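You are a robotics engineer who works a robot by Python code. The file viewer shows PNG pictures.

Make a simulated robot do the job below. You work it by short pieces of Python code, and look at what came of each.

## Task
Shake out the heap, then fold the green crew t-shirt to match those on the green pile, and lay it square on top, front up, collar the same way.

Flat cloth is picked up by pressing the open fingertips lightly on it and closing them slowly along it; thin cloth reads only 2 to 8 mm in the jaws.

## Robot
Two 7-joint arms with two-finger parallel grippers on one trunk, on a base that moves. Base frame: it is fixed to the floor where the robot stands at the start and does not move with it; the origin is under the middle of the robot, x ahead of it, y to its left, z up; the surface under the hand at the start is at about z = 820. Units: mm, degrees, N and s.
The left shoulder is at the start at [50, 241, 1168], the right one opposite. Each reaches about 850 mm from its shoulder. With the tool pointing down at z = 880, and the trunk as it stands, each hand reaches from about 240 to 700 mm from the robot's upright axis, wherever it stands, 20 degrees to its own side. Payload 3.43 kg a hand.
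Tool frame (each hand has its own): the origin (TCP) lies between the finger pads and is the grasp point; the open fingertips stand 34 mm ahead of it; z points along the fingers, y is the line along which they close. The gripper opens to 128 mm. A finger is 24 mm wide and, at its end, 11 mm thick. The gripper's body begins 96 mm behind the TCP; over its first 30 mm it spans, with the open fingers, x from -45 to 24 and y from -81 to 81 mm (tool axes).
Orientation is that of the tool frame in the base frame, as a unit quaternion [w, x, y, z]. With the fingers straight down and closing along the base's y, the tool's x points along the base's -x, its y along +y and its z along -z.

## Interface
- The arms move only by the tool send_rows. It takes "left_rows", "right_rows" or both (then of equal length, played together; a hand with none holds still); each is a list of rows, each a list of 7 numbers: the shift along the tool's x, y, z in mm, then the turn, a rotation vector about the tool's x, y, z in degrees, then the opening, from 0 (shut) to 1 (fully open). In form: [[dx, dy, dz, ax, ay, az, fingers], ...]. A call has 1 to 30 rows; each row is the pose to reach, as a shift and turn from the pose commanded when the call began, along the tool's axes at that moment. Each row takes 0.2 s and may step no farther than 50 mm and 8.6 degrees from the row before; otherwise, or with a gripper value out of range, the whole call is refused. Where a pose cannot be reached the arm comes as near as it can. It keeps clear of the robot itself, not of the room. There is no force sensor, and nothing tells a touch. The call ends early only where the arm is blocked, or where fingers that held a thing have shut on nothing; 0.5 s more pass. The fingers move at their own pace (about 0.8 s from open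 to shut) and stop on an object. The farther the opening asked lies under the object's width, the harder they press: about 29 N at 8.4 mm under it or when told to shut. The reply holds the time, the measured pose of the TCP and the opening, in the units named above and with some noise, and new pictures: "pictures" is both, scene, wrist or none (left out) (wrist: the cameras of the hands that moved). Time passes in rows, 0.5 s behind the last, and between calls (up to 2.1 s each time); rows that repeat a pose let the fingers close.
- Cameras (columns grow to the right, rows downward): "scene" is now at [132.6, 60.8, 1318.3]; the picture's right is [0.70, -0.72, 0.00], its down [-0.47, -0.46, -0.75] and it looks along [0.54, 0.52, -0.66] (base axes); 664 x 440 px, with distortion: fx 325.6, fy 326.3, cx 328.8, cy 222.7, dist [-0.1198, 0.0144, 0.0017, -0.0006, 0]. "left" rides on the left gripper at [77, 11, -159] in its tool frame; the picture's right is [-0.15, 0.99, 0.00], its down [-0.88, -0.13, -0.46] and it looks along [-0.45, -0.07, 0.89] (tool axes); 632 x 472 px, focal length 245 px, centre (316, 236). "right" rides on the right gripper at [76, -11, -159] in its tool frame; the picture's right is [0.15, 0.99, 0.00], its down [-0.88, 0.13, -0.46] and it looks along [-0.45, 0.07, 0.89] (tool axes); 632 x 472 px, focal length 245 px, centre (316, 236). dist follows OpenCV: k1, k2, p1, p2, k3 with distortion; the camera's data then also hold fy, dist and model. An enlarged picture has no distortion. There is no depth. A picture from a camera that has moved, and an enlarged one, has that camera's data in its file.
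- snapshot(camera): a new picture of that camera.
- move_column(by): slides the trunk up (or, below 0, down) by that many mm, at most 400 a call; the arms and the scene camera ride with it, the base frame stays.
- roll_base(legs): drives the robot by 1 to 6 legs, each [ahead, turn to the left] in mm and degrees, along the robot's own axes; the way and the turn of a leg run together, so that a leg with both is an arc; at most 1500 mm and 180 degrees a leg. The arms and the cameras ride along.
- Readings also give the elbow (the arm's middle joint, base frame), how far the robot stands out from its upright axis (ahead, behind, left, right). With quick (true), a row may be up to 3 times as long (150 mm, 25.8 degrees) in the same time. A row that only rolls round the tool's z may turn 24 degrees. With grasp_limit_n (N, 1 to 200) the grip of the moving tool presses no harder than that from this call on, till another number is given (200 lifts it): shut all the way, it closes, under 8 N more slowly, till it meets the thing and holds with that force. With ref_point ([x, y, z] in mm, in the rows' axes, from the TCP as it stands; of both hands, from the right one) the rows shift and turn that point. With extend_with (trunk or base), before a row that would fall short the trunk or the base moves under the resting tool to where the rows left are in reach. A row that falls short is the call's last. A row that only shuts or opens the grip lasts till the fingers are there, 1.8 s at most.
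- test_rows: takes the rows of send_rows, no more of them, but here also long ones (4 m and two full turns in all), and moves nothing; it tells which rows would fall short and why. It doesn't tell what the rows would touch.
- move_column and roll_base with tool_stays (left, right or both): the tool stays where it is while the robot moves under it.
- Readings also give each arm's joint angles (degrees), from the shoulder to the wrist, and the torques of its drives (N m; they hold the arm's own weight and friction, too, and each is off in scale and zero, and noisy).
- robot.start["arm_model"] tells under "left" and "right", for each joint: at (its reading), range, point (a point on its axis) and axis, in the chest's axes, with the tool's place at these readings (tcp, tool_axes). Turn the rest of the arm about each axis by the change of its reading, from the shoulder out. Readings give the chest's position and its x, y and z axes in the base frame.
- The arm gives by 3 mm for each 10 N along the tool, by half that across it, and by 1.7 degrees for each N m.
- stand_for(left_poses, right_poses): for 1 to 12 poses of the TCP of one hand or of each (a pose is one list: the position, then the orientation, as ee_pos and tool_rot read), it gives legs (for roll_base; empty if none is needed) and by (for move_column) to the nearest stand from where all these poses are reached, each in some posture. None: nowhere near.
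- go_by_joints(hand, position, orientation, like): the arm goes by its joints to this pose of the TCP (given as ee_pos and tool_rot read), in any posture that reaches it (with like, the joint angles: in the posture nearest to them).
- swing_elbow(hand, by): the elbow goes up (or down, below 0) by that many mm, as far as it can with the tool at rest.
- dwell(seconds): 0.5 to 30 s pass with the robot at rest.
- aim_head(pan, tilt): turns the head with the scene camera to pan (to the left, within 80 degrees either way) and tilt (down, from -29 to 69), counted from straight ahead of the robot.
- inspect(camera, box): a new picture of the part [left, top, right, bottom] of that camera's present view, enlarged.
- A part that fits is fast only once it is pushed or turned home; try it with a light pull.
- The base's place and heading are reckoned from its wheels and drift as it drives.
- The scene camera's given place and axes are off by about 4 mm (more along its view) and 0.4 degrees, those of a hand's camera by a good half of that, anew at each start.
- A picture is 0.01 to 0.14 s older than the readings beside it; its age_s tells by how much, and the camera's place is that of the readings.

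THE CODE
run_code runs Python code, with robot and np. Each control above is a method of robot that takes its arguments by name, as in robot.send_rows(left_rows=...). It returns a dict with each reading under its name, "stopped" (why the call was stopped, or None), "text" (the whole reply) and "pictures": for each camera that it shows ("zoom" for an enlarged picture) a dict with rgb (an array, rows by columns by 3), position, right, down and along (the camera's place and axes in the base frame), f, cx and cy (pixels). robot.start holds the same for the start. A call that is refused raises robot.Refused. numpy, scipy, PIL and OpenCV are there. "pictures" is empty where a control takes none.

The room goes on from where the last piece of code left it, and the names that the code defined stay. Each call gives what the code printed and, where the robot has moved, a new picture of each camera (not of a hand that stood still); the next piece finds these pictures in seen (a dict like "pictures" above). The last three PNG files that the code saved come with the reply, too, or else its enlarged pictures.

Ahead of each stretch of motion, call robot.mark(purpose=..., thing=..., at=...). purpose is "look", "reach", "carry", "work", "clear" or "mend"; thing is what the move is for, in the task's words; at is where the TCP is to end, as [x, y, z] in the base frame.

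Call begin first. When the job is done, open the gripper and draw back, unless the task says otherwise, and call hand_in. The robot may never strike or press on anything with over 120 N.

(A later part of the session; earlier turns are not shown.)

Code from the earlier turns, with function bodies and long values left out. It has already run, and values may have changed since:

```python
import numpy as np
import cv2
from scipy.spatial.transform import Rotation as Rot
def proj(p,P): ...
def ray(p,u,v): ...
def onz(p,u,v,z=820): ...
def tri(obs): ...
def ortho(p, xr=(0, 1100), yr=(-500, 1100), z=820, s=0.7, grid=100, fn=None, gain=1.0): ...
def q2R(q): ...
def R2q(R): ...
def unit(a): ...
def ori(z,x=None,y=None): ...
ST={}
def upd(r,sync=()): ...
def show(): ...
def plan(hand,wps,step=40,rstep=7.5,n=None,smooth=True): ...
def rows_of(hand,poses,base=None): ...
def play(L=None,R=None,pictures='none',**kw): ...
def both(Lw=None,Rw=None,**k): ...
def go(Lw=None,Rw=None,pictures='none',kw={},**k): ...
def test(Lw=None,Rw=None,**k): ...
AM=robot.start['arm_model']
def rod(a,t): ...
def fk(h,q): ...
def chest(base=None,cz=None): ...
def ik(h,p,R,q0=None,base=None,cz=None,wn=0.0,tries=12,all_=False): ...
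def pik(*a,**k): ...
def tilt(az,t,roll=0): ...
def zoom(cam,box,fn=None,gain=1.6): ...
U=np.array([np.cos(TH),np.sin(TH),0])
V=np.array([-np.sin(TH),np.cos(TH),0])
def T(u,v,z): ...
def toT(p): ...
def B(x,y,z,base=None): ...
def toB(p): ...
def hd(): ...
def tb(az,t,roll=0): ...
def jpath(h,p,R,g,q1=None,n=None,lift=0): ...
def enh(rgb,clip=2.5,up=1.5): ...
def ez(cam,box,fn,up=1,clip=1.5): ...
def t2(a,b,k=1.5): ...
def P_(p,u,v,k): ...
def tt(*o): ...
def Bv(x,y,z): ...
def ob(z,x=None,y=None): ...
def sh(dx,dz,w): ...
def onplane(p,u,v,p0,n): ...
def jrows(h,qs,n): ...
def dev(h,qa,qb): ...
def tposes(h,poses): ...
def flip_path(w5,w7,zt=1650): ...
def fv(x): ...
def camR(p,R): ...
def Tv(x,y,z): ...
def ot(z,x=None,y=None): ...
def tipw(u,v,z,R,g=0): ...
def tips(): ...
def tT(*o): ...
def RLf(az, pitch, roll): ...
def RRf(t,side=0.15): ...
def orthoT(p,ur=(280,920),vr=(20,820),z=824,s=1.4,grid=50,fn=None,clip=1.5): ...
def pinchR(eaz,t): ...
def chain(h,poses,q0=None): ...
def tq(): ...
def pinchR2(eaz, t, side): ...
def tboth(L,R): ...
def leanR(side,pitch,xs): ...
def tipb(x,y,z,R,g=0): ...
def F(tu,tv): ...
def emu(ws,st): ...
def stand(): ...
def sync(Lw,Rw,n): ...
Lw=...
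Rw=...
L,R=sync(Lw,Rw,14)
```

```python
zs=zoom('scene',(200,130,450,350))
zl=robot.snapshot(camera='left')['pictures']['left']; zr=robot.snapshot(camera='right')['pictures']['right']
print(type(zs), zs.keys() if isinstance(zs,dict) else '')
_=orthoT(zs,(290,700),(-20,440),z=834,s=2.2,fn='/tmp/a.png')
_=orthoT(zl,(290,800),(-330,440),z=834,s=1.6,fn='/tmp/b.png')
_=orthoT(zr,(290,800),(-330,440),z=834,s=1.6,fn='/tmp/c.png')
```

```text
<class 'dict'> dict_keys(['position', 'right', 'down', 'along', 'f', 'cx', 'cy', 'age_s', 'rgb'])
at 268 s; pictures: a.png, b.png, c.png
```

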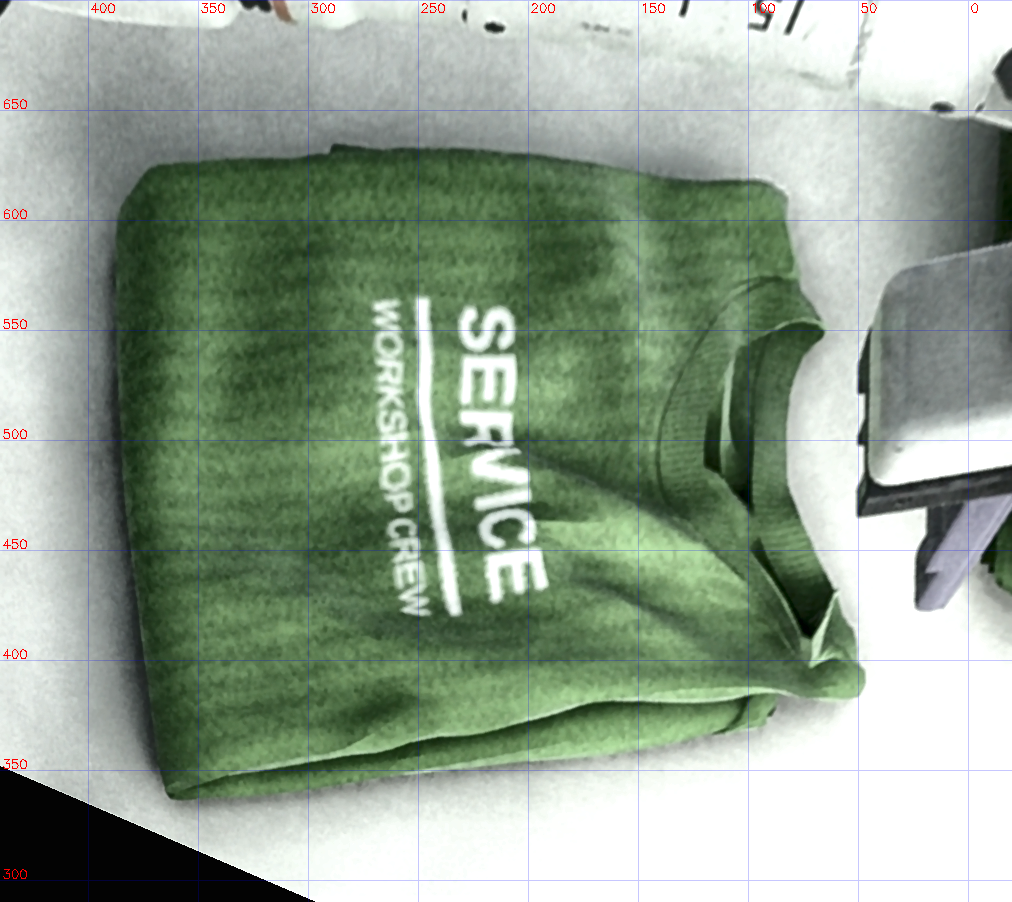

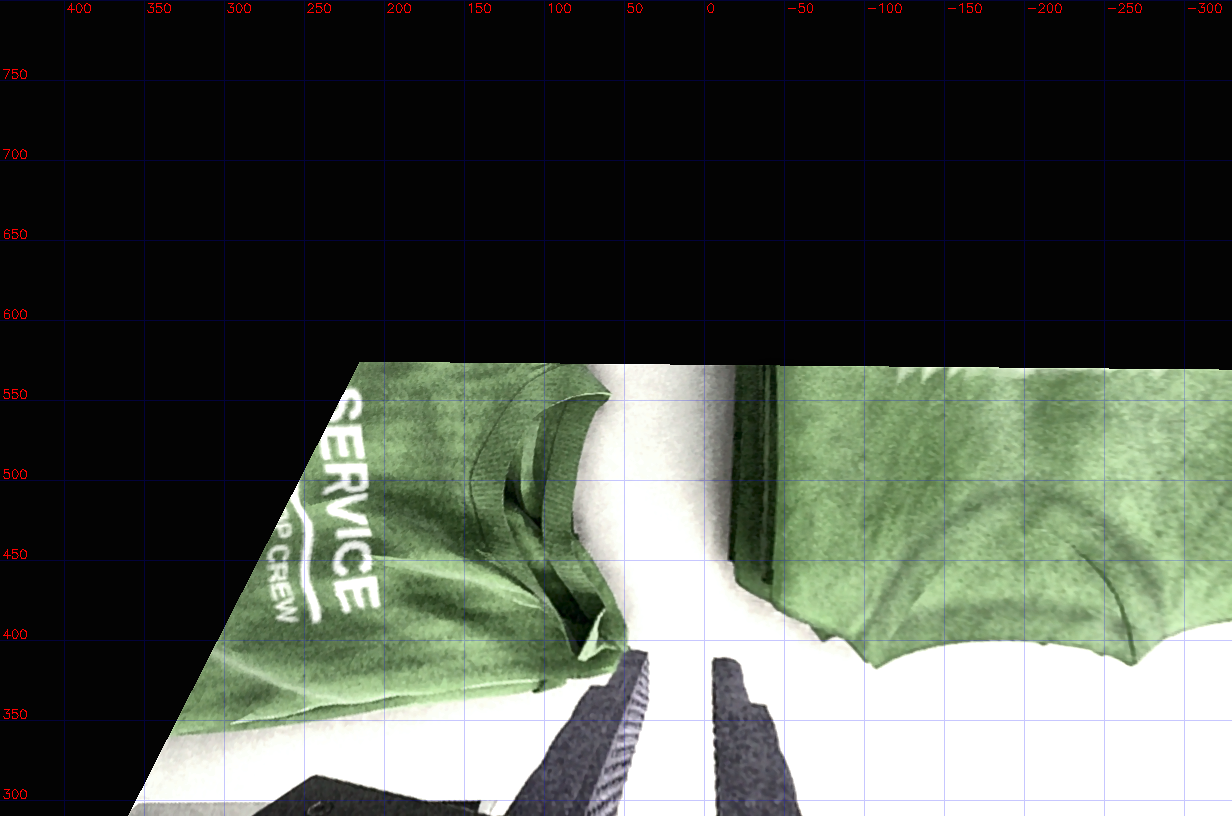

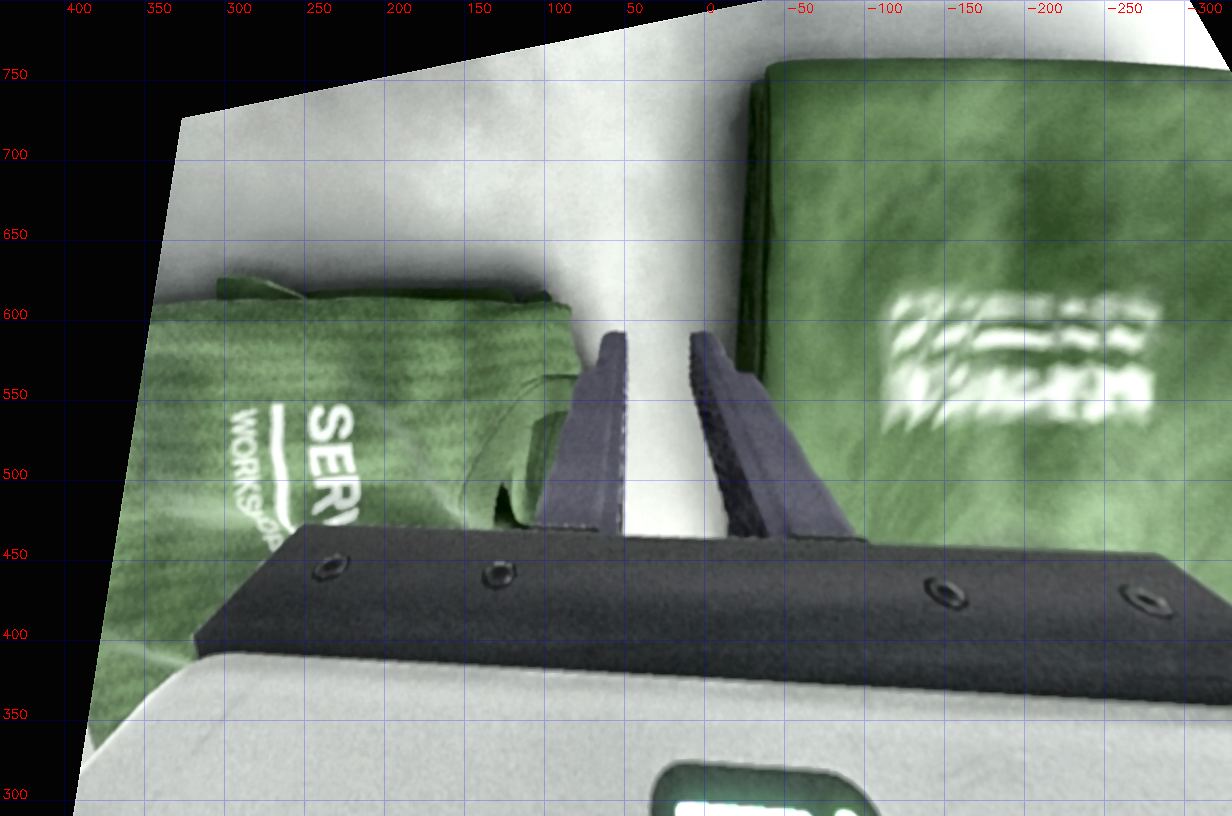

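```python
z1=ez('scene',(365,195,445,275),'/tmp/a.png',up=1.5)
z2=ez('left',(190,130,310,250),'/tmp/b.png',up=1.5)
z3=ez('right',(170,120,310,260),'/tmp/c.png',up=1.5)
```

```text
at 268 s; pictures: a.png, b.png, c.png
```

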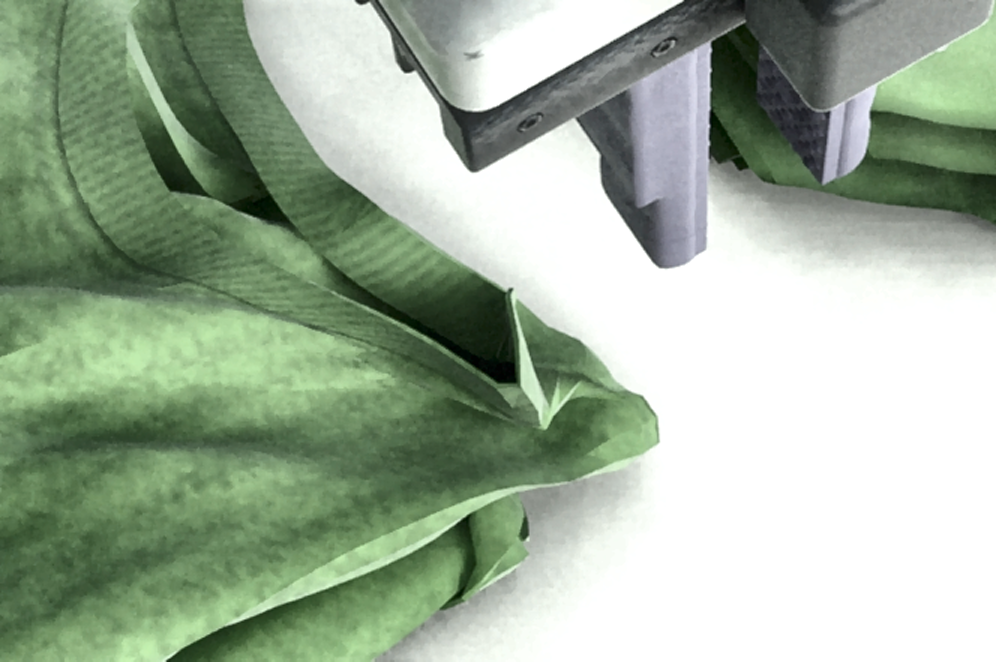

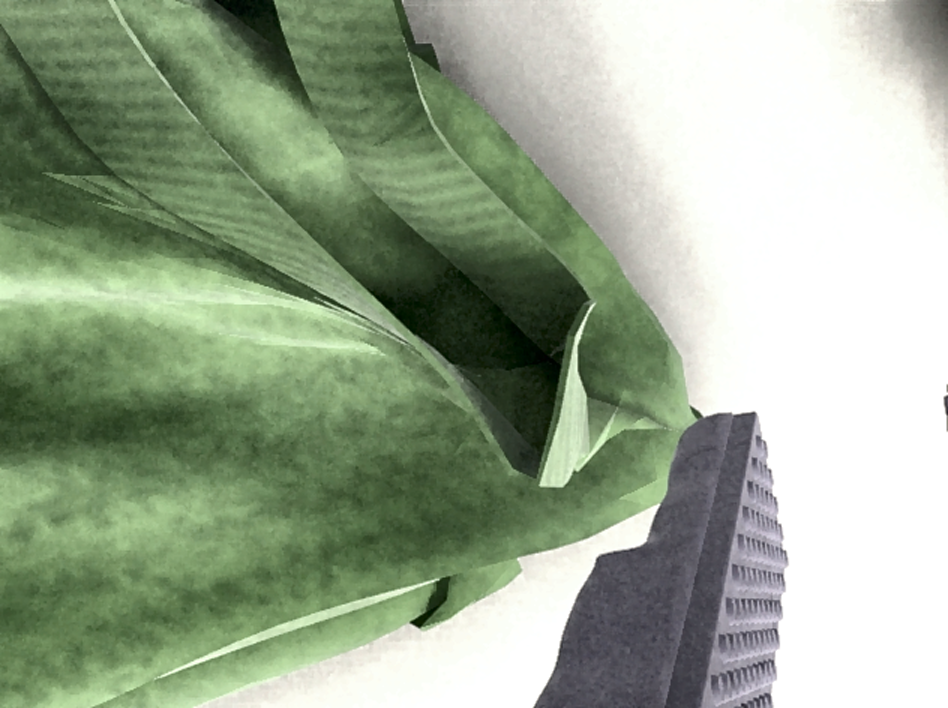

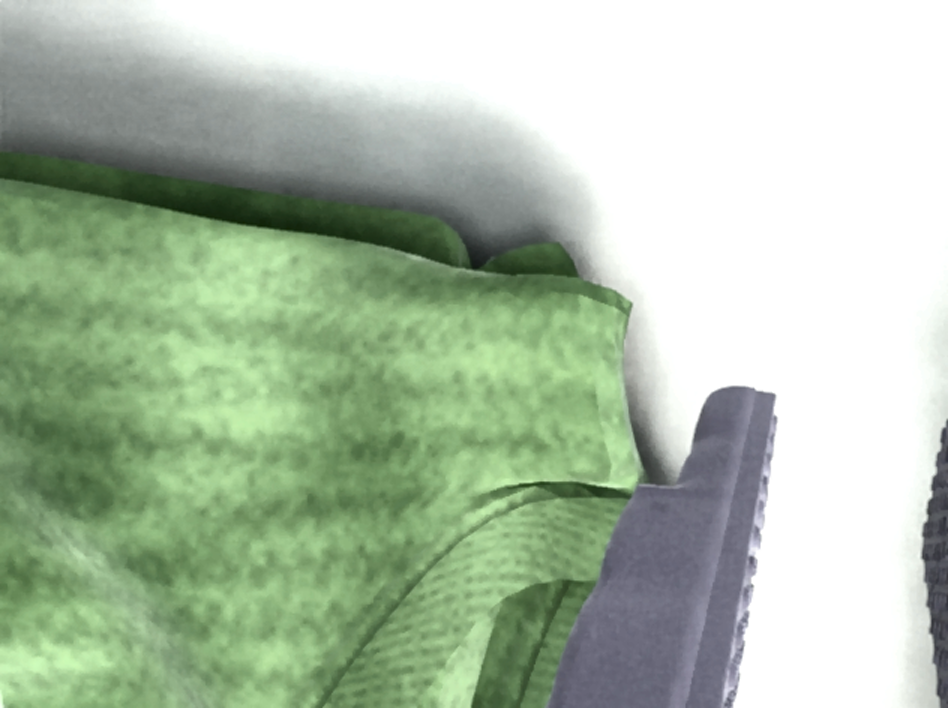

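```python
def sb(st):
    p=T(st[0],st[1],0);return [p[0],p[1],st[2]+12.1]
def G(yaw,pitch,side=0):
    """F(side,pitch) turned clockwise by yaw about the vertical; pitch = tips lean toward the chest side"""
    return Rot.from_euler('z',-yaw,degrees=True)*F(side,pitch)
def seqs(h):
    u0=400 if h=='left' else 590; v1=-62 if h=='left' else -252
    tu=0 if h=='left' else 6
    return [tipw(u0,90,822,F(tu,10)),tipw(u0,125,826,F(tu,25)),tipw(u0,230,1000,F(tu,30)),tipw(u0,260,1130,F(tu,40)),
            tipw(500 if h=='left' else 640,100 if h=='left' else -30,1165,G(45,45)),
            tipw(740,v1,1140,G(90,50)),tipw(640,v1,1030,G(90,45)),tipw(480,v1,895,G(90,35)),tipw(400,v1,890,G(90,5))]
def ev(st,verb=False):
    res=[]
    for h in('left','right'):
        q=np.array(ST[h+'_joint angles']);m=[]
        for p,R,g in seqs(h):
            o=ik(h,p,R,q0=q,base=sb(st));q=o[2];m.append((o[0],round(o[1])))
            if verb: print(h,toT(p).round(),o[0],round(o[1]),q.round(),toT(o[3]).round())
        res.append(m)
    return res
for st in [(40,-40,0),(40,-60,10),(40,-100,15),(0,-60,10),(60,-20,5),(50,-160,33)]:
    r_=ev(st);print(st);print('  L',r_[0]);print('  R',r_[1])
```

```text
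(40, -40, 0)
  L [(0.0, 32), (0.0, 27), (0.0, 19), (0.0, 9), (0.0, 19), (0.0, 27), (0.0, 31), (0.0, 27), (0.0, 32)]
  R [(0.0, 8), (0.0, 15), (3.9, 0), (5.0, 0), (0.0, 51), (0.0, 29), (0.0, 21), (0.0, 7), (0.0, 10)]
(40, -60, 10)
  L [(0.0, 34), (0.0, 27), (0.0, 22), (0.0, 13), (0.0, 21), (0.0, 15), (0.0, 22), (0.0, 22), (0.0, 25)]
  R [(0.0, 23), (0.0, 29), (0.0, 14), (0.0, 13), (0.0, 42), (0.0, 24), (0.0, 15), (0.8, 0), (0.0, 4)]
(40, -100, 15)
  L [(0.0, 35), (0.0, 27), (0.0, 22), (0.0, 14), (0.0, 23), (0.0, 14), (0.0, 23), (0.0, 25), (0.0, 27)]
  R [(0.0, 23), (0.0, 29), (0.0, 13), (0.0, 13), (0.0, 40), (0.0, 19), (0.0, 10), (8.1, 0), (0.0, 0)]
(0, -60, 10)
  L [(0.0, 34), (0.0, 27), (0.0, 21), (0.0, 13), (0.0, 22), (0.0, 7), (0.0, 20), (0.0, 23), (0.0, 24)]
  R [(0.0, 16), (0.0, 23), (0.0, 3), (0.9, 0), (0.0, 52), (0.0, 29), (0.0, 19), (0.0, 7), (0.0, 9)]
(60, -20, 5)
  L [(0.0, 34), (0.0, 27), (0.0, 22), (0.0, 12), (0.0, 19), (0.0, 17), (0.0, 22), (0.0, 18), (0.0, 23)]
  R [(0.0, 25), (0.0, 30), (0.0, 17), (0.0, 17), (0.0, 40), (0.0, 27), (0.0, 19), (3.1, 0), (0.0, 6)]
(50, -160, 33)
  L [(0.0, 30), (0.0, 24), (0.0, 25), (0.0, 18), (0.0, 24), (10.0, 0), (0.0, 12), (0.0, 22), (0.0, 19)]
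  R [(0.0, 42), (0.0, 48), (0.0, 34), (0.0, 34), (0.0, 27), (0.0, 11), (0.0, 2), (45.5, 0), (28.8, 0)]
at 268 s; pictures: none, as the robot has not moved
```

```python
_=ev((20,-50,8),True)
print(AM['right']['range'])
print()
pik('right',*tipw(480,-252,895,G(90,35))[:2],base=sb((20,-50,8)))
pik('right',*tipw(480,-252,895,G(90,50))[:2],base=sb((-80,-100,0)))
```

```text
left [400.  84. 855.] 0.0 34 [  84.   18. -109.  101. -102.   81.   78.] [ 321.  315. 1189.]
left [400. 111. 857.] 0.0 27 [  88.   10. -117.   96.  -99.   88.   82.] [ 337.  272. 1206.]
left [ 400.  213. 1029.] 0.0 21 [ 118.   24. -120.  111.  -82.   94.   70.] [ 279.  343. 1352.]
left [ 400.  238. 1156.] 0.0 12 [ 137.   20. -124.  107.  -70.  103.   59.] [ 232.  315. 1435.]
left [ 483.   83. 1189.] 0.0 21 [ 135.    5. -111.  100.  -86.   94.   32.] [ 259.  234. 1439.]
left [ 714.  -62. 1162.] 0.0 13 [ 105.  -10.  -97.   52. -116.   63.  -27.] [ 336.  165. 1299.]
left [ 616.  -62. 1054.] 0.0 22 [ 100.   -1. -103.   82. -124.   70.   -4.] [ 342.  213. 1276.]
left [460. -62. 923.] 0.0 23 [  90.   -0. -111.  105. -131.   78.   18.] [ 346.  219. 1221.]
left [397. -62. 924.] 0.0 25 [  91.    2. -103.   98.  -96.   77.   -1.] [ 345.  229. 1226.]
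right [586.  84. 855.] 0.0 18 [ 75.  -5. -93.  45. -99.  67.  59.] [ 391. -197. 1148.]
right [586. 111. 857.] 0.0 25 [ 72.   2. -88.  52. -96.  55.  57.] [ 394. -230. 1129.]
right [ 586.  213. 1029.] 0.0 9 [ 90. -14. -87.  35. -81.  63.  56.] [ 382. -145. 1225.]
right [ 586.  238. 1156.] 0.0 8 [100. -15. -84.  30. -69.  64.  54.] [ 375. -141. 1281.]
right [ 623.  -47. 1189.] 0.0 48 [101.  39. -81.  96. -97.  63. 114.] [ 375. -424. 1276.]
right [ 714. -252. 1162.] 0.0 28 [  91.   50.  -76.   95. -128.   74.  144.] [ 347. -474. 1235.]
right [ 616. -252. 1054.] 0.0 18 [  67.   58.  -63.  118. -138.   81.  154.] [ 305. -509. 1163.]
right [ 460. -252.  923.] 0.0 5 [  22.   60.  -44.  139. -155.   88.  159.] [ 216. -529. 1075.]
right [ 397. -252.  924.] 0.0 8 [  62.   65.  -74.  132. -110.   89.  164.] [ 273. -534. 1162.]
[[-66.0, 170.0], [-23.0, 147.0], [-147.0, 147.0], [2.0, 144.0], [-164.0, 164.0], [-115.0, 115.0], [-172.0, 172.0]]

  err 0.0 margin 5 q [ -58.  136.   23.  139. -151.   59. -146.] elbow [ 423. -382. 1331.]
  err 0.0 margin 5 q [ 17.  56. -38. 139.  24. -90. -25.] elbow [ 310. -467. 1056.]
  err 0.0 margin 5 q [ 35.  64. -58. 139.  27. -84. -14.] elbow [ 341. -477. 1109.]
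  err 0.0 margin 5 q [ 52.  67. -77. 139.  29. -81.  -7.] elbow [ 360. -477. 1145.]
  err 0.0 margin 5 q [  11.   52.  -31.  139. -158.   92.  150.] elbow [ 294. -457. 1033.]
  err 0.0 margin 1 q [  93.   64. -122.  139. -149.   72. -171.] elbow [ 394. -458. 1224.]
  err 0.0 margin 27 q [ 11.  11. -26. 117.  -8. -78. -61.] elbow [ 128. -374.  929.]
  err 0.0 margin 27 q [ 28.  32. -49. 117.   2. -79. -34.] elbow [ 210. -459.  993.]
  err 0.0 margin 27 q [ 42.  39. -66. 117.   7. -78. -20.] elbow [ 250. -480. 1043.]
  err 0.0 margin 4 q [  94.   34. -127.  117. -160.   67. -156.] elbow [ 336. -441. 1232.]
at 268 s; pictures: none, as the robot has not moved
```

```python
ps=robot.snapshot(camera='scene')['pictures']['scene']
for nm,(x,y),z in [('leg foot',(515,289),0),('leg foot2',(541,279),0),('leg top',(583,232),760),('tan edge a',(515,46),800),('tan edge b',(663,148),800),('tray',(606,79),800),('table corner',(649,187),820)]:
    print(nm,toT(onz(ps,x,y,z)).round())
def seq2(h):
    v1=-62 if h=='left' else -252
    return [tipw(560 if h=='left' else 700,v1+70,1165,G(60,48)),tipw(740,v1,1140,G(90,55)),tipw(640,v1,1030,G(90,50)),tipw(480,v1,895,G(90,45)),tipw(400,v1,890,G(90,10))]
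for st in [(-30,-90,-4),(-20,-90,-8)]:
  for h,q in(('left',[135,5,-111,100,-86,94,32]),('right',[101,39,-81,96,-97,63,114])):
    for p,R,g in seq2(h):
        o=ik(h,p,R,q0=q,base=sb(st));q=o[2];print(h,toT(p).round(),o[0],round(o[1]),q.round())
for h,u0,tu in(('left',400,0),('right',590,4)):
    q=ST[h+'_joint angles']
    for p,R,g in [tipw(u0,70,980,F(tu,10)),tipw(u0,90,822,F(tu,10)),tipw(u0,125,826,F(tu,25)),tipw(u0,200,1000,F(tu,30)),tipw(u0+20,200,1150,F(tu,40))]:
        o=ik(h,p,R,q0=q,base=sb((45,-80,18)));q=o[2];print(h,toT(p).round(),o[0],round(o[1]),q.round(),toT(o[3]).round())
```

```text
leg foot [ 349. -676.    0.]
leg foot2 [ 332. -832.    0.]
leg top [ 293. -369.  760.]
tan edge a [ 987. -777.  800.]
tan edge b [ 383. -843.  800.]
tray [ 708. -980.  800.]
table corner [ 299. -596.  820.]
left [ 538.   -5. 1188.] 0.0 24 [ 127.   14. -113.   95. -101.   91.   19.]
left [ 712.  -62. 1160.] 0.0 36 [ 105.   13. -102.   67. -125.   62.  -19.]
left [ 614.  -62. 1052.] 0.0 31 [ 100.   20. -107.   93. -133.   70.    1.]
left [456. -62. 919.] 0.0 18 [  92.   17. -120.  116. -146.   82.   30.]
left [394. -62. 923.] 0.0 35 [  91.   23. -105.  109. -104.   77.    3.]
right [ 678. -195. 1188.] 0.0 45 [ 99.  22. -83.  64. -95.  56. 101.]
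right [ 712. -252. 1160.] 0.0 30 [  94.   20.  -83.   68. -131.   61.  142.]
right [ 614. -252. 1052.] 0.0 18 [  73.   30.  -71.   96. -146.   74.  150.]
right [ 456. -252.  919.] 0.0 0 [  53.   41.  -78.  122. -164.   81.  166.]
right [ 394. -252.  923.] 0.0 10 [  77.   39.  -88.  114. -111.   85.  162.]
left [ 538.   -5. 1188.] 0.0 22 [ 130.   19. -115.  102.  -99.   93.   23.]
left [ 712.  -62. 1160.] 0.0 39 [ 108.   20. -105.   76. -125.   64.  -14.]
left [ 614.  -62. 1052.] 0.0 30 [ 101.   26. -107.  100. -134.   73.    4.]
left [456. -62. 919.] 0.0 18 [  93.   20. -122.  121. -146.   85.   35.]
left [394. -62. 923.] 0.0 29 [  92.   28. -105.  115. -105.   78.    8.]
right [ 678. -195. 1188.] 0.0 39 [ 99.  16. -83.  61. -93.  55.  99.]
right [ 712. -252. 1160.] 0.0 30 [  94.   15.  -84.   66. -129.   59.  142.]
right [ 614. -252. 1052.] 0.0 18 [  74.   25.  -73.   94. -146.   73.  149.]
right [ 456. -252.  919.] 0.0 0 [  53.   37.  -79.  121. -164.   81.  164.]
right [ 394. -252.  923.] 0.0 11 [  78.   34.  -90.  112. -111.   85.  161.]
left [ 400.   64. 1013.] 0.0 32 [ 110.   10. -106.  104.  -77.   83.   71.] [ 285.  289. 1325.]
left [400.  84. 855.] 0.0 34 [  84.   13. -109.  100. -103.   81.   73.] [ 293.  305. 1188.]
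left [400. 111. 857.] 0.0 26 [  87.    4. -116.   95. -102.   89.   76.] [ 311.  266. 1203.]
left [ 400.  183. 1029.] 0.0 24 [ 117.   13. -118.  107.  -81.   91.   67.] [ 263.  302. 1358.]
left [ 420.  178. 1176.] 0.0 13 [ 136.    4. -119.   94.  -67.  102.   52.] [ 227.  240. 1444.]
right [ 588.   64. 1013.] 0.0 38 [ 96.  16. -96.  73. -84.  77.  76.] [ 474. -261. 1257.]
right [588.  84. 855.] 0.0 32 [  76.    9.  -94.   62. -100.   68.   73.] [ 462. -229. 1151.]
right [588. 111. 857.] 0.0 38 [  71.   15.  -88.   67. -101.   55.   71.] [ 460. -262. 1128.]
right [ 588.  183. 1029.] 0.0 30 [ 89.   7. -87.  63. -87.  62.  74.] [ 468. -217. 1223.]
right [ 608.  178. 1176.] 0.0 34 [101.  11. -83.  60. -75.  65.  69.] [ 467. -237. 1286.]
at 268 s; pictures: none, as the robot has not moved
```

```python
S1=(45,-80,18)
Lh=emu([tipw(400,75,975,F(0,10),0.58)],S1);Rh=emu([tipw(590,75,975,F(4,10),0.58)],S1)
L,R=both(Lh,Rh,step=35,rstep=7)
print(len(L))
if tboth(L,R):
    robot.mark(purpose='reach',thing='folded green crew t-shirt',at=list(T(400,95,860).round()))
    r=play(L,R);show()
    s0=stand();du,dv=S1[0]-s0[0],S1[1]-s0[1];a=np.degrees(np.arctan2(dv,du));d=np.hypot(du,dv)
    legs=[[0,float(a-s0[2])],[float(d),0],[0,float(S1[2]-a)]];print(legs)
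    r=robot.roll_base(legs=legs);upd(r,('left','right'));show();print(stand(),tips())
```

```text
8
every row is in reach
left [ 353.4  347.7 1008.5] cmd [ 353.5  348.  1008.5] z [ 0.08  0.15 -0.98] x [ 0.87 -0.49  0.  ] w 74.1 q [ 92.  14. -89. 104. -90. 100.  72.] el [375.0, 609.0, 1236.0]
right [ 517.7  256.3 1008.2] cmd [ 517.5  256.8 1008.4] z [ 0.14  0.12 -0.98] x [ 0.87 -0.5   0.07] w 74.1 q [ 89.  14. -85.  71. -94.  84.  75.] el [260.0, 29.0, 1219.0]
base [-29.2, 390.4, -11.1] chest [-31.1, 388.8, 1222.4] out [640.0, 280.0, 340.0, 360.0] trav [-397.0, 4.0] head [0.0, 55.9] t 271.0 stopped None
[[0, -67.81647088006805], [467.87362610004, 0], [0, 109.01647088006806]]
left [ 381.6  134.8 1008.2] cmd [ 381.6  134.8 1008.2] z [-0.03  0.17 -0.99] x [0.99 0.17 0.  ] w 74.1 q [ 92.  14. -89. 104. -90. 100.  72.] el [234.0, 353.0, 1235.0]
right [ 566.7  167.1 1007.8] cmd [ 566.7  167.1 1007.8] z [ 0.04  0.18 -0.98] x [0.99 0.16 0.07] w 74.1 q [ 89.  14. -85.  71. -94.  84.  75.] el [510.0, -171.0, 1219.0]
base [57.1, -72.5, 27.7] chest [56.9, -74.3, 1222.4] out [640.0, 280.0, 340.0, 360.0] trav [-394.0, 7.0] head [0.0, 55.9] t 281.3 stopped None
(np.float64(40.6), np.float64(-82.9), 15.6) [array([401.6,  57.7, 974.7]), array([591.7,  50.3, 974.4])]
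at 281 s; pictures: scene, right, left
```

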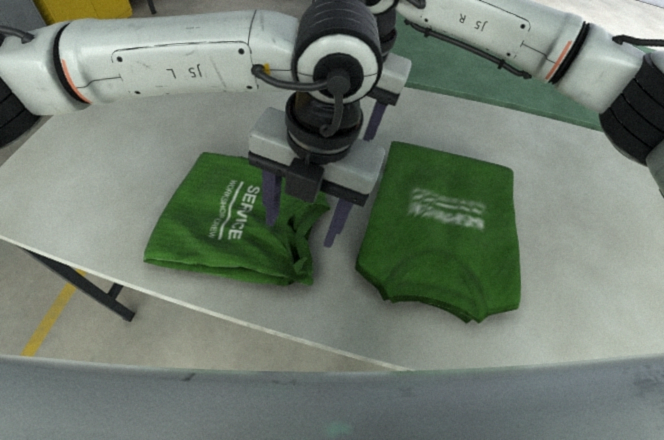

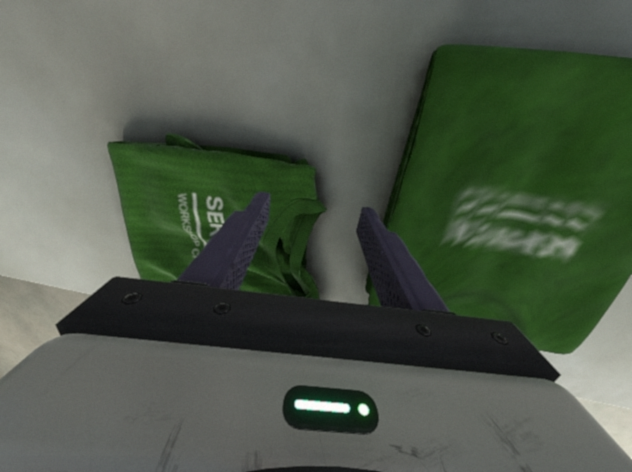

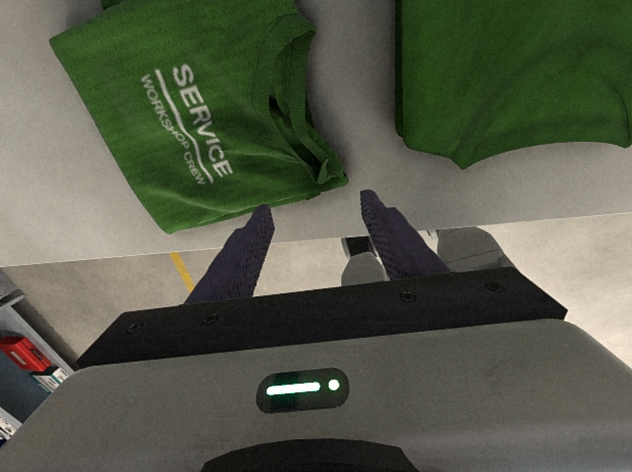

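```python
pl=robot.snapshot(camera='left')['pictures']['left']; pr=robot.snapshot(camera='right')['pictures']['right']
z1=ez('scene',(250,190,350,300),'/tmp/a.png',up=1.5)
zl=zoom('left',(30,0,380,262))
zr=zoom('right',(90,100,390,324))
_=orthoT(zl,(280,680),(-20,420),z=834,s=2.2,fn='/tmp/b.png')
_=orthoT(zr,(280,680),(-20,420),z=834,s=2.2,fn='/tmp/c.png')
```

```text
at 281 s; pictures: a.png, b.png, c.png
```

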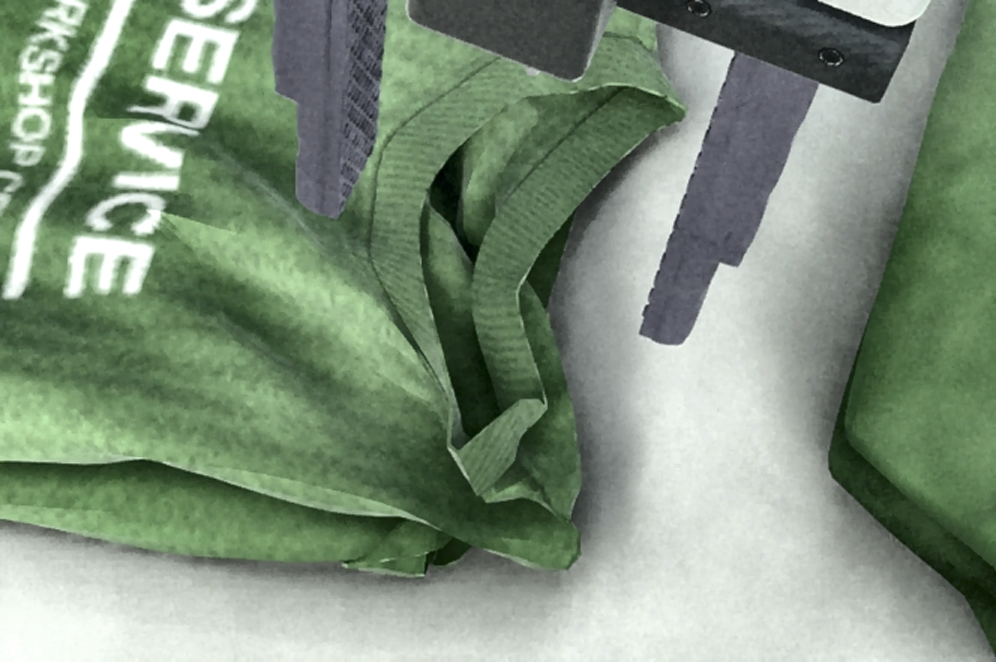

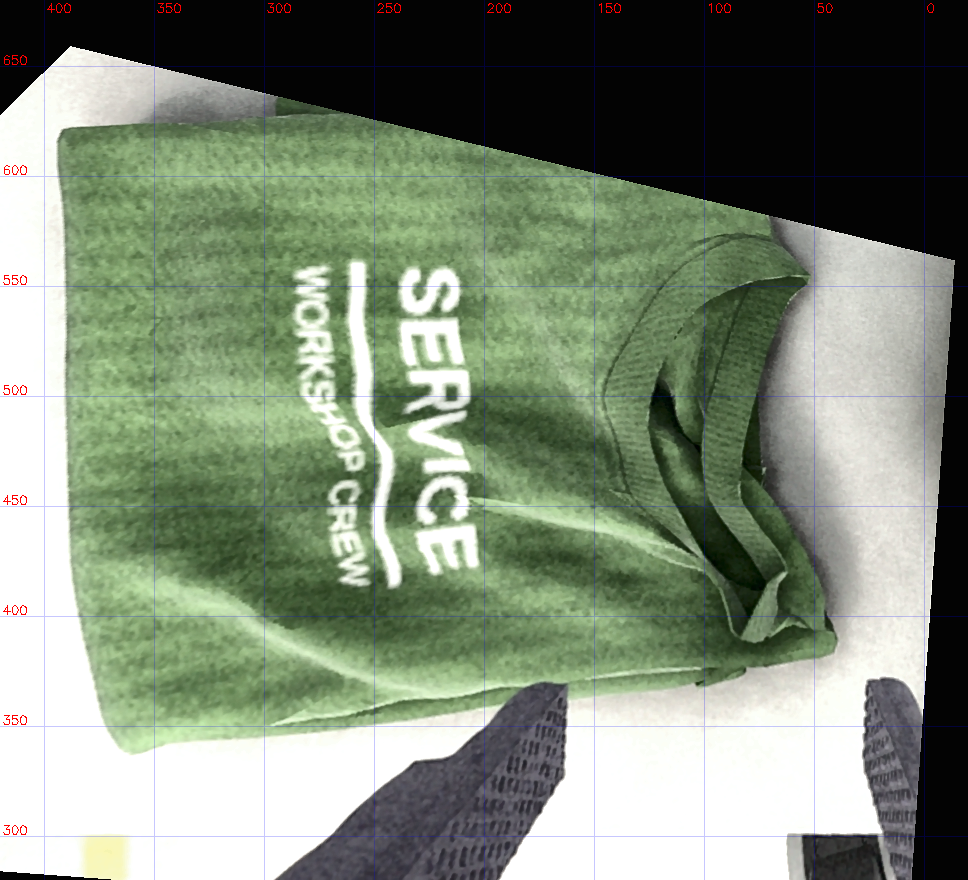

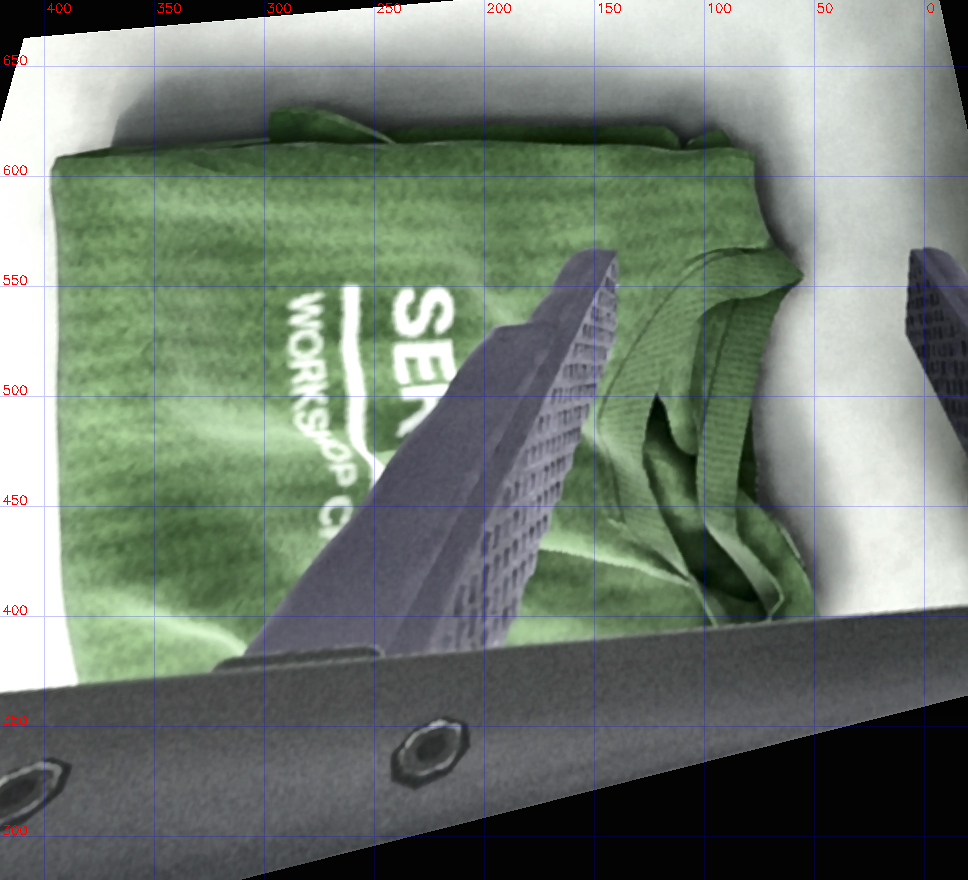

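```python
zs=zoom('scene',(130,130,360,300))
def stereo(pa,pb,pts,zs_=np.arange(820,880,1.0),w=14):
    out=[]
    ga=[cv2.cvtColor(p['rgb'],cv2.COLOR_RGB2GRAY).astype(np.float32) for p in (pa,pb)]
    for (u,v) in pts:
        X0=T(u,v,834);d=X0-pa['position'];best=[]
        for z in zs_:
            X=pa['position']+d*(z-pa['position'][2])/d[2]
            du,dv=np.meshgrid(np.arange(-w,w+1,0.7),np.arange(-w,w+1,0.7))
            Pw=X+du[...,None]*U+dv[...,None]*V
            I=[]
            for p,g in zip((pa,pb),ga):
                uv=proj(p,Pw).astype(np.float32);I.append(cv2.remap(g,uv[...,0],uv[...,1],cv2.INTER_LINEAR))
            a,b=[i-i.mean() for i in I];best.append(((a*b).sum()/np.sqrt((a*a).sum()*(b*b).sum()+1e-6),z,X))
        s=max(best,key=lambda t:t[0]);print((u,v),round(s[0],2),toT(s[2]).round())
stereo(zl,zs,[(540,225),(490,220),(440,215),(430,265),(550,275),(415,65),(385,42),(372,85),(500,120),(340,362),(615,390),(500,390),(450,80)])
print()
stereo(zl,zr,[(540,225),(550,275),(553,55),(500,120),(615,390),(500,390),(450,80)])
_=orthoT(zs,(280,680),(-20,420),z=834,s=2.2,fn='/tmp/b.png')
```

```text
(540, 225) 0.69 [538. 217. 846.]
(490, 220) 0.65 [489. 212. 847.]
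(440, 215) 0.83 [442. 203. 853.]
(430, 265) 0.74 [433. 248. 856.]
(550, 275) 0.61 [544. 252. 862.]
(415, 65) 0.57 [420.  61. 860.]
(385, 42) 0.94 [383.  43. 826.]
(372, 85) 0.94 [369.  87. 824.]
(500, 120) 0.9 [500. 118. 839.]
(340, 362) 0.68 [356. 320. 873.]
(615, 390) 0.85 [607. 368. 853.]
(500, 390) 0.99 [498. 366. 855.]
(450, 80) 0.67 [451.  78. 844.]

(540, 225) 0.12 [533. 202. 869.]
(550, 275) 0.28 [546. 260. 853.]
(553, 55) 0.92 [555.  56. 827.]
(500, 120) 0.6 [499. 113. 854.]
(615, 390) 0.85 [607. 368. 853.]
(500, 390) 0.87 [501. 406. 820.]
(450, 80) 0.71 [452.  74. 860.]
at 281 s; pictures: b.png
```

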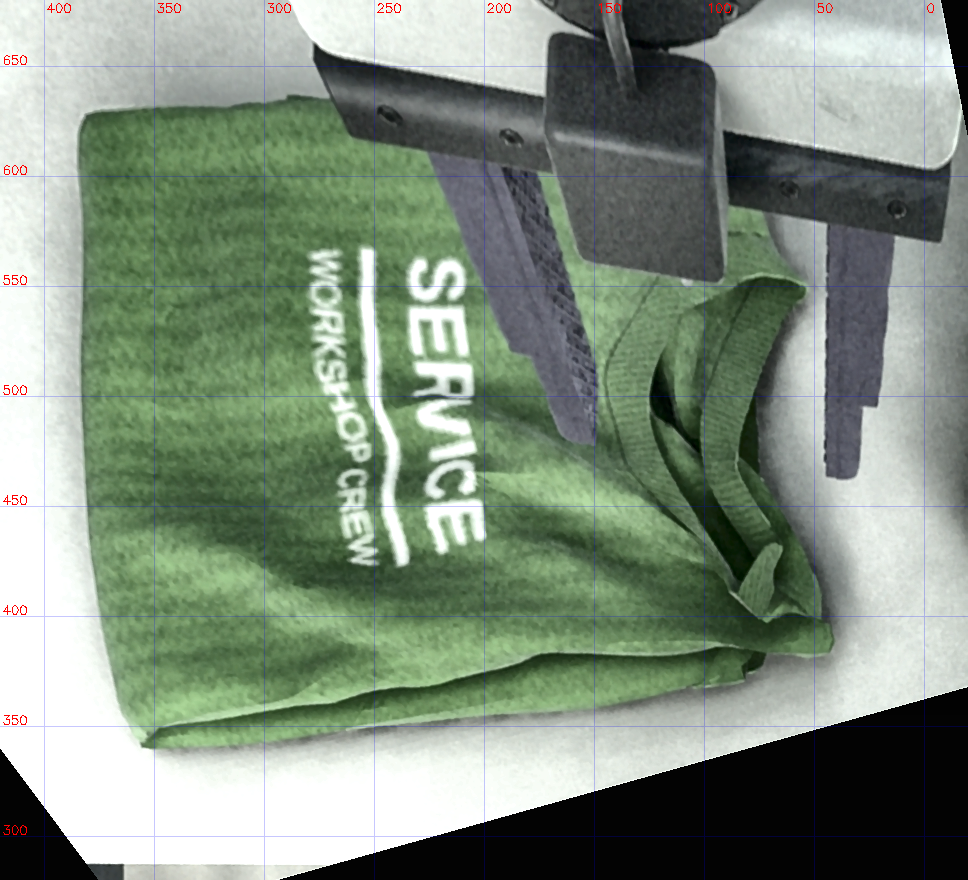

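```python
def pe(u,vi,zi,gap,t,tu=0,g=None):
    a=np.radians(t);return tipw(u,vi-gap/2*np.cos(a),zi-gap/2*np.sin(a),F(tu,t),gap/128 if g is None else g)
def tl(zi,gap,zo=819.5,mx=22): return min(mx,np.degrees(np.arcsin(min(1,(zi-zo)/(gap+11)))))
UL,UR=397,592;VL,VR=123,130;GL,GR=94,70
zi=836
Lw=[pe(UL,VL,zi+55,GL,tl(zi,GL,823)),pe(UL,VL,zi+12,GL,tl(zi,GL,823)),pe(UL,VL,zi,GL,tl(zi,GL,823))]
Rw=[pe(UR,VR,zi+55,GR,tl(zi,GR,823)),pe(UR,VR,zi+12,GR,tl(zi,GR,823)),pe(UR,VR,zi,GR,tl(zi,GR,823))]
L,R=sync(Lw[:2],Rw[:2],6);L+=[Lw[2]];R+=[Rw[2]]
print(tl(zi,GL,823),tl(zi,GR,823))
if tboth(L,R):
    robot.mark(purpose='reach',thing='folded green crew t-shirt',at=list(Lw[-1][0].round()))
    r=play(L,R);show();print(tips(),tq())
    z1=ez('scene',(240,170,360,310),'/tmp/a.png',up=1.3)
    z2=ez('left',(180,90,440,290),'/tmp/b.png',up=1.4)
    z3=ez('right',(180,90,440,290),'/tmp/c.png',up=1.4)
```

```text
7.112012487226704 9.23556086812135
every row is in reach
left [372.7 154.1 863.5] cmd [373.1 153.8 863.9] z [-0.03  0.12 -0.99] x [ 0.98  0.21 -0.  ] w 93.1 q [  78.   18. -100.  103. -106.   86.   72.] el [212.0, 368.0, 1157.0]
right [559.3 212.2 863.4] cmd [560.  212.1 863.9] z [-0.03  0.15 -0.99] x [0.98 0.21 0.  ] w 71.1 q [ 76.  -1. -89.  45. -96.  73.  61.] el [469.0, -104.0, 1148.0]
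base [57.0, -72.5, 27.8] chest [56.8, -74.2, 1222.4] out [670.0, 280.0, 380.0, 290.0] trav [-394.0, 7.0] head [0.0, 55.9] t 283.1 stopped None
[array([396.6,  76.8, 829.8]), array([591.4,  95.6, 829.8])] (array([15.23,  0.41,  8.08,  0.25, -0.07,  0.12, -0.07]), array([ 1.474e+01, -8.100e-01,  4.070e+00,  1.660e+00,  1.000e-02,
       -3.400e-01, -5.000e-02]))
at 284 s; pictures: scene, right, left, a.png, b.png, c.png
```

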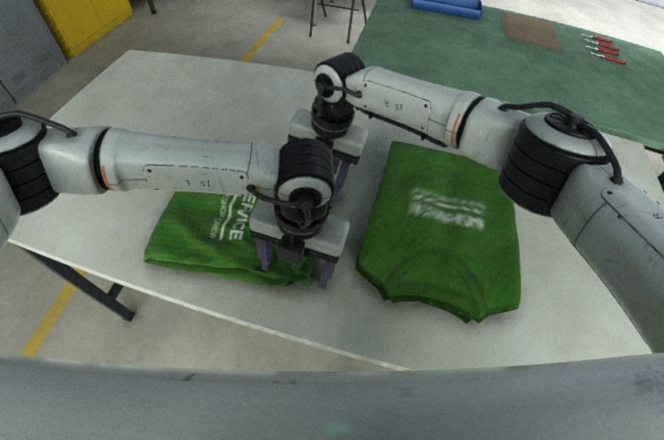

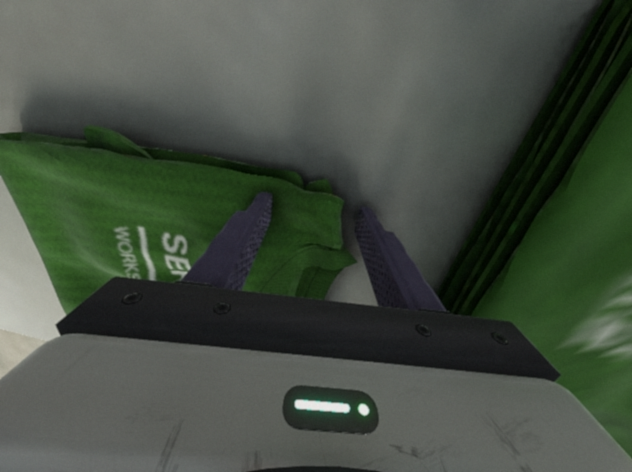

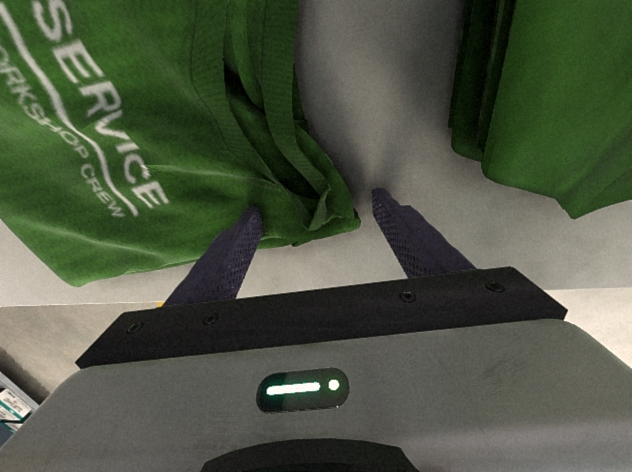

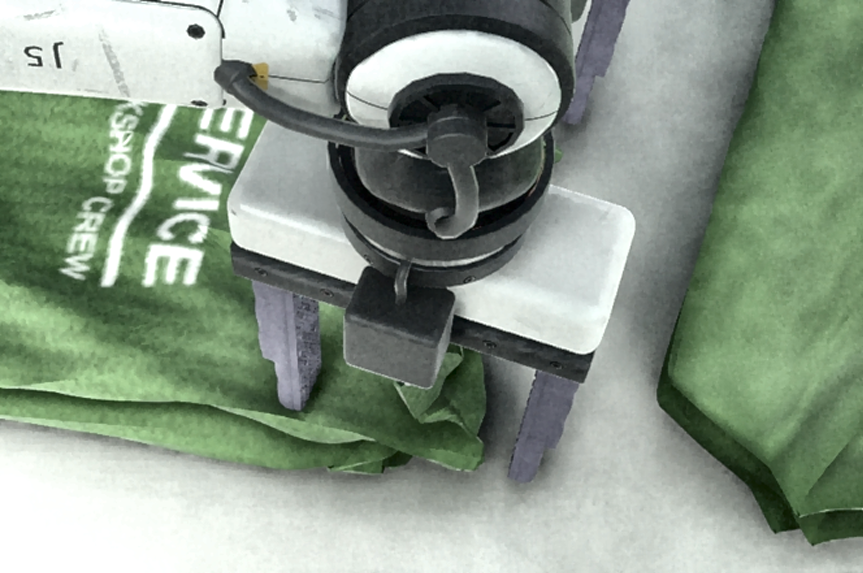

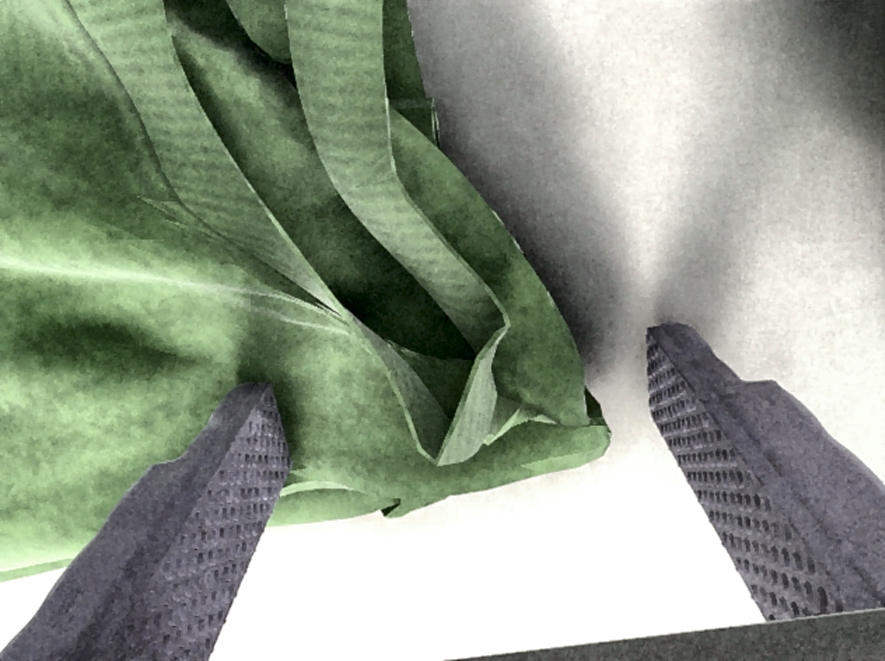

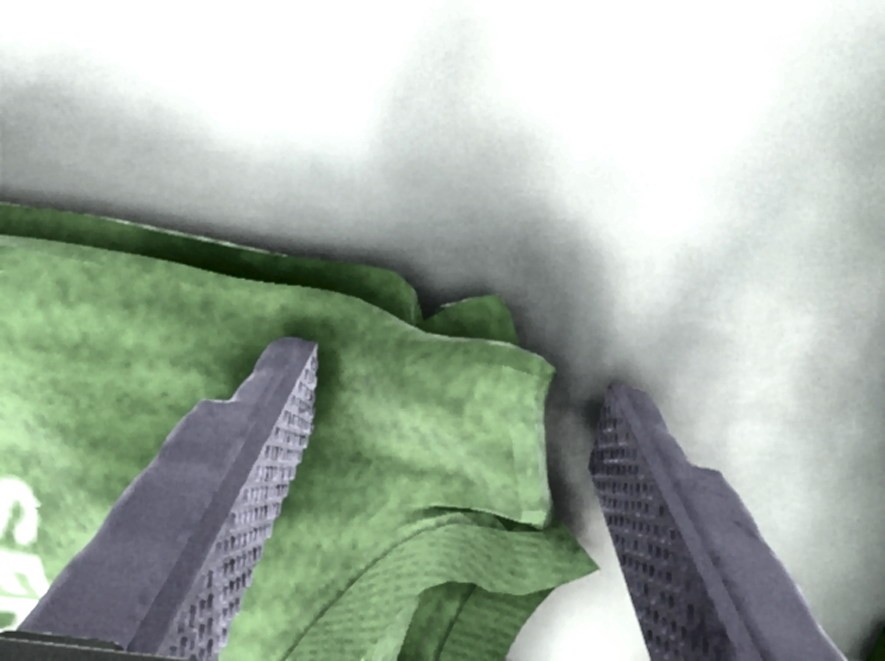

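```python
z3=ez('right',(265,150,365,225),'/tmp/c.png',up=1.5,clip=3)
z2=ez('left',(240,200,360,290),'/tmp/b.png',up=1.5,clip=3)
z1=ez('scene',(260,250,335,300),'/tmp/a.png',up=1.5,clip=3)
```

```text
at 286 s; pictures: c.png, b.png, a.png
```

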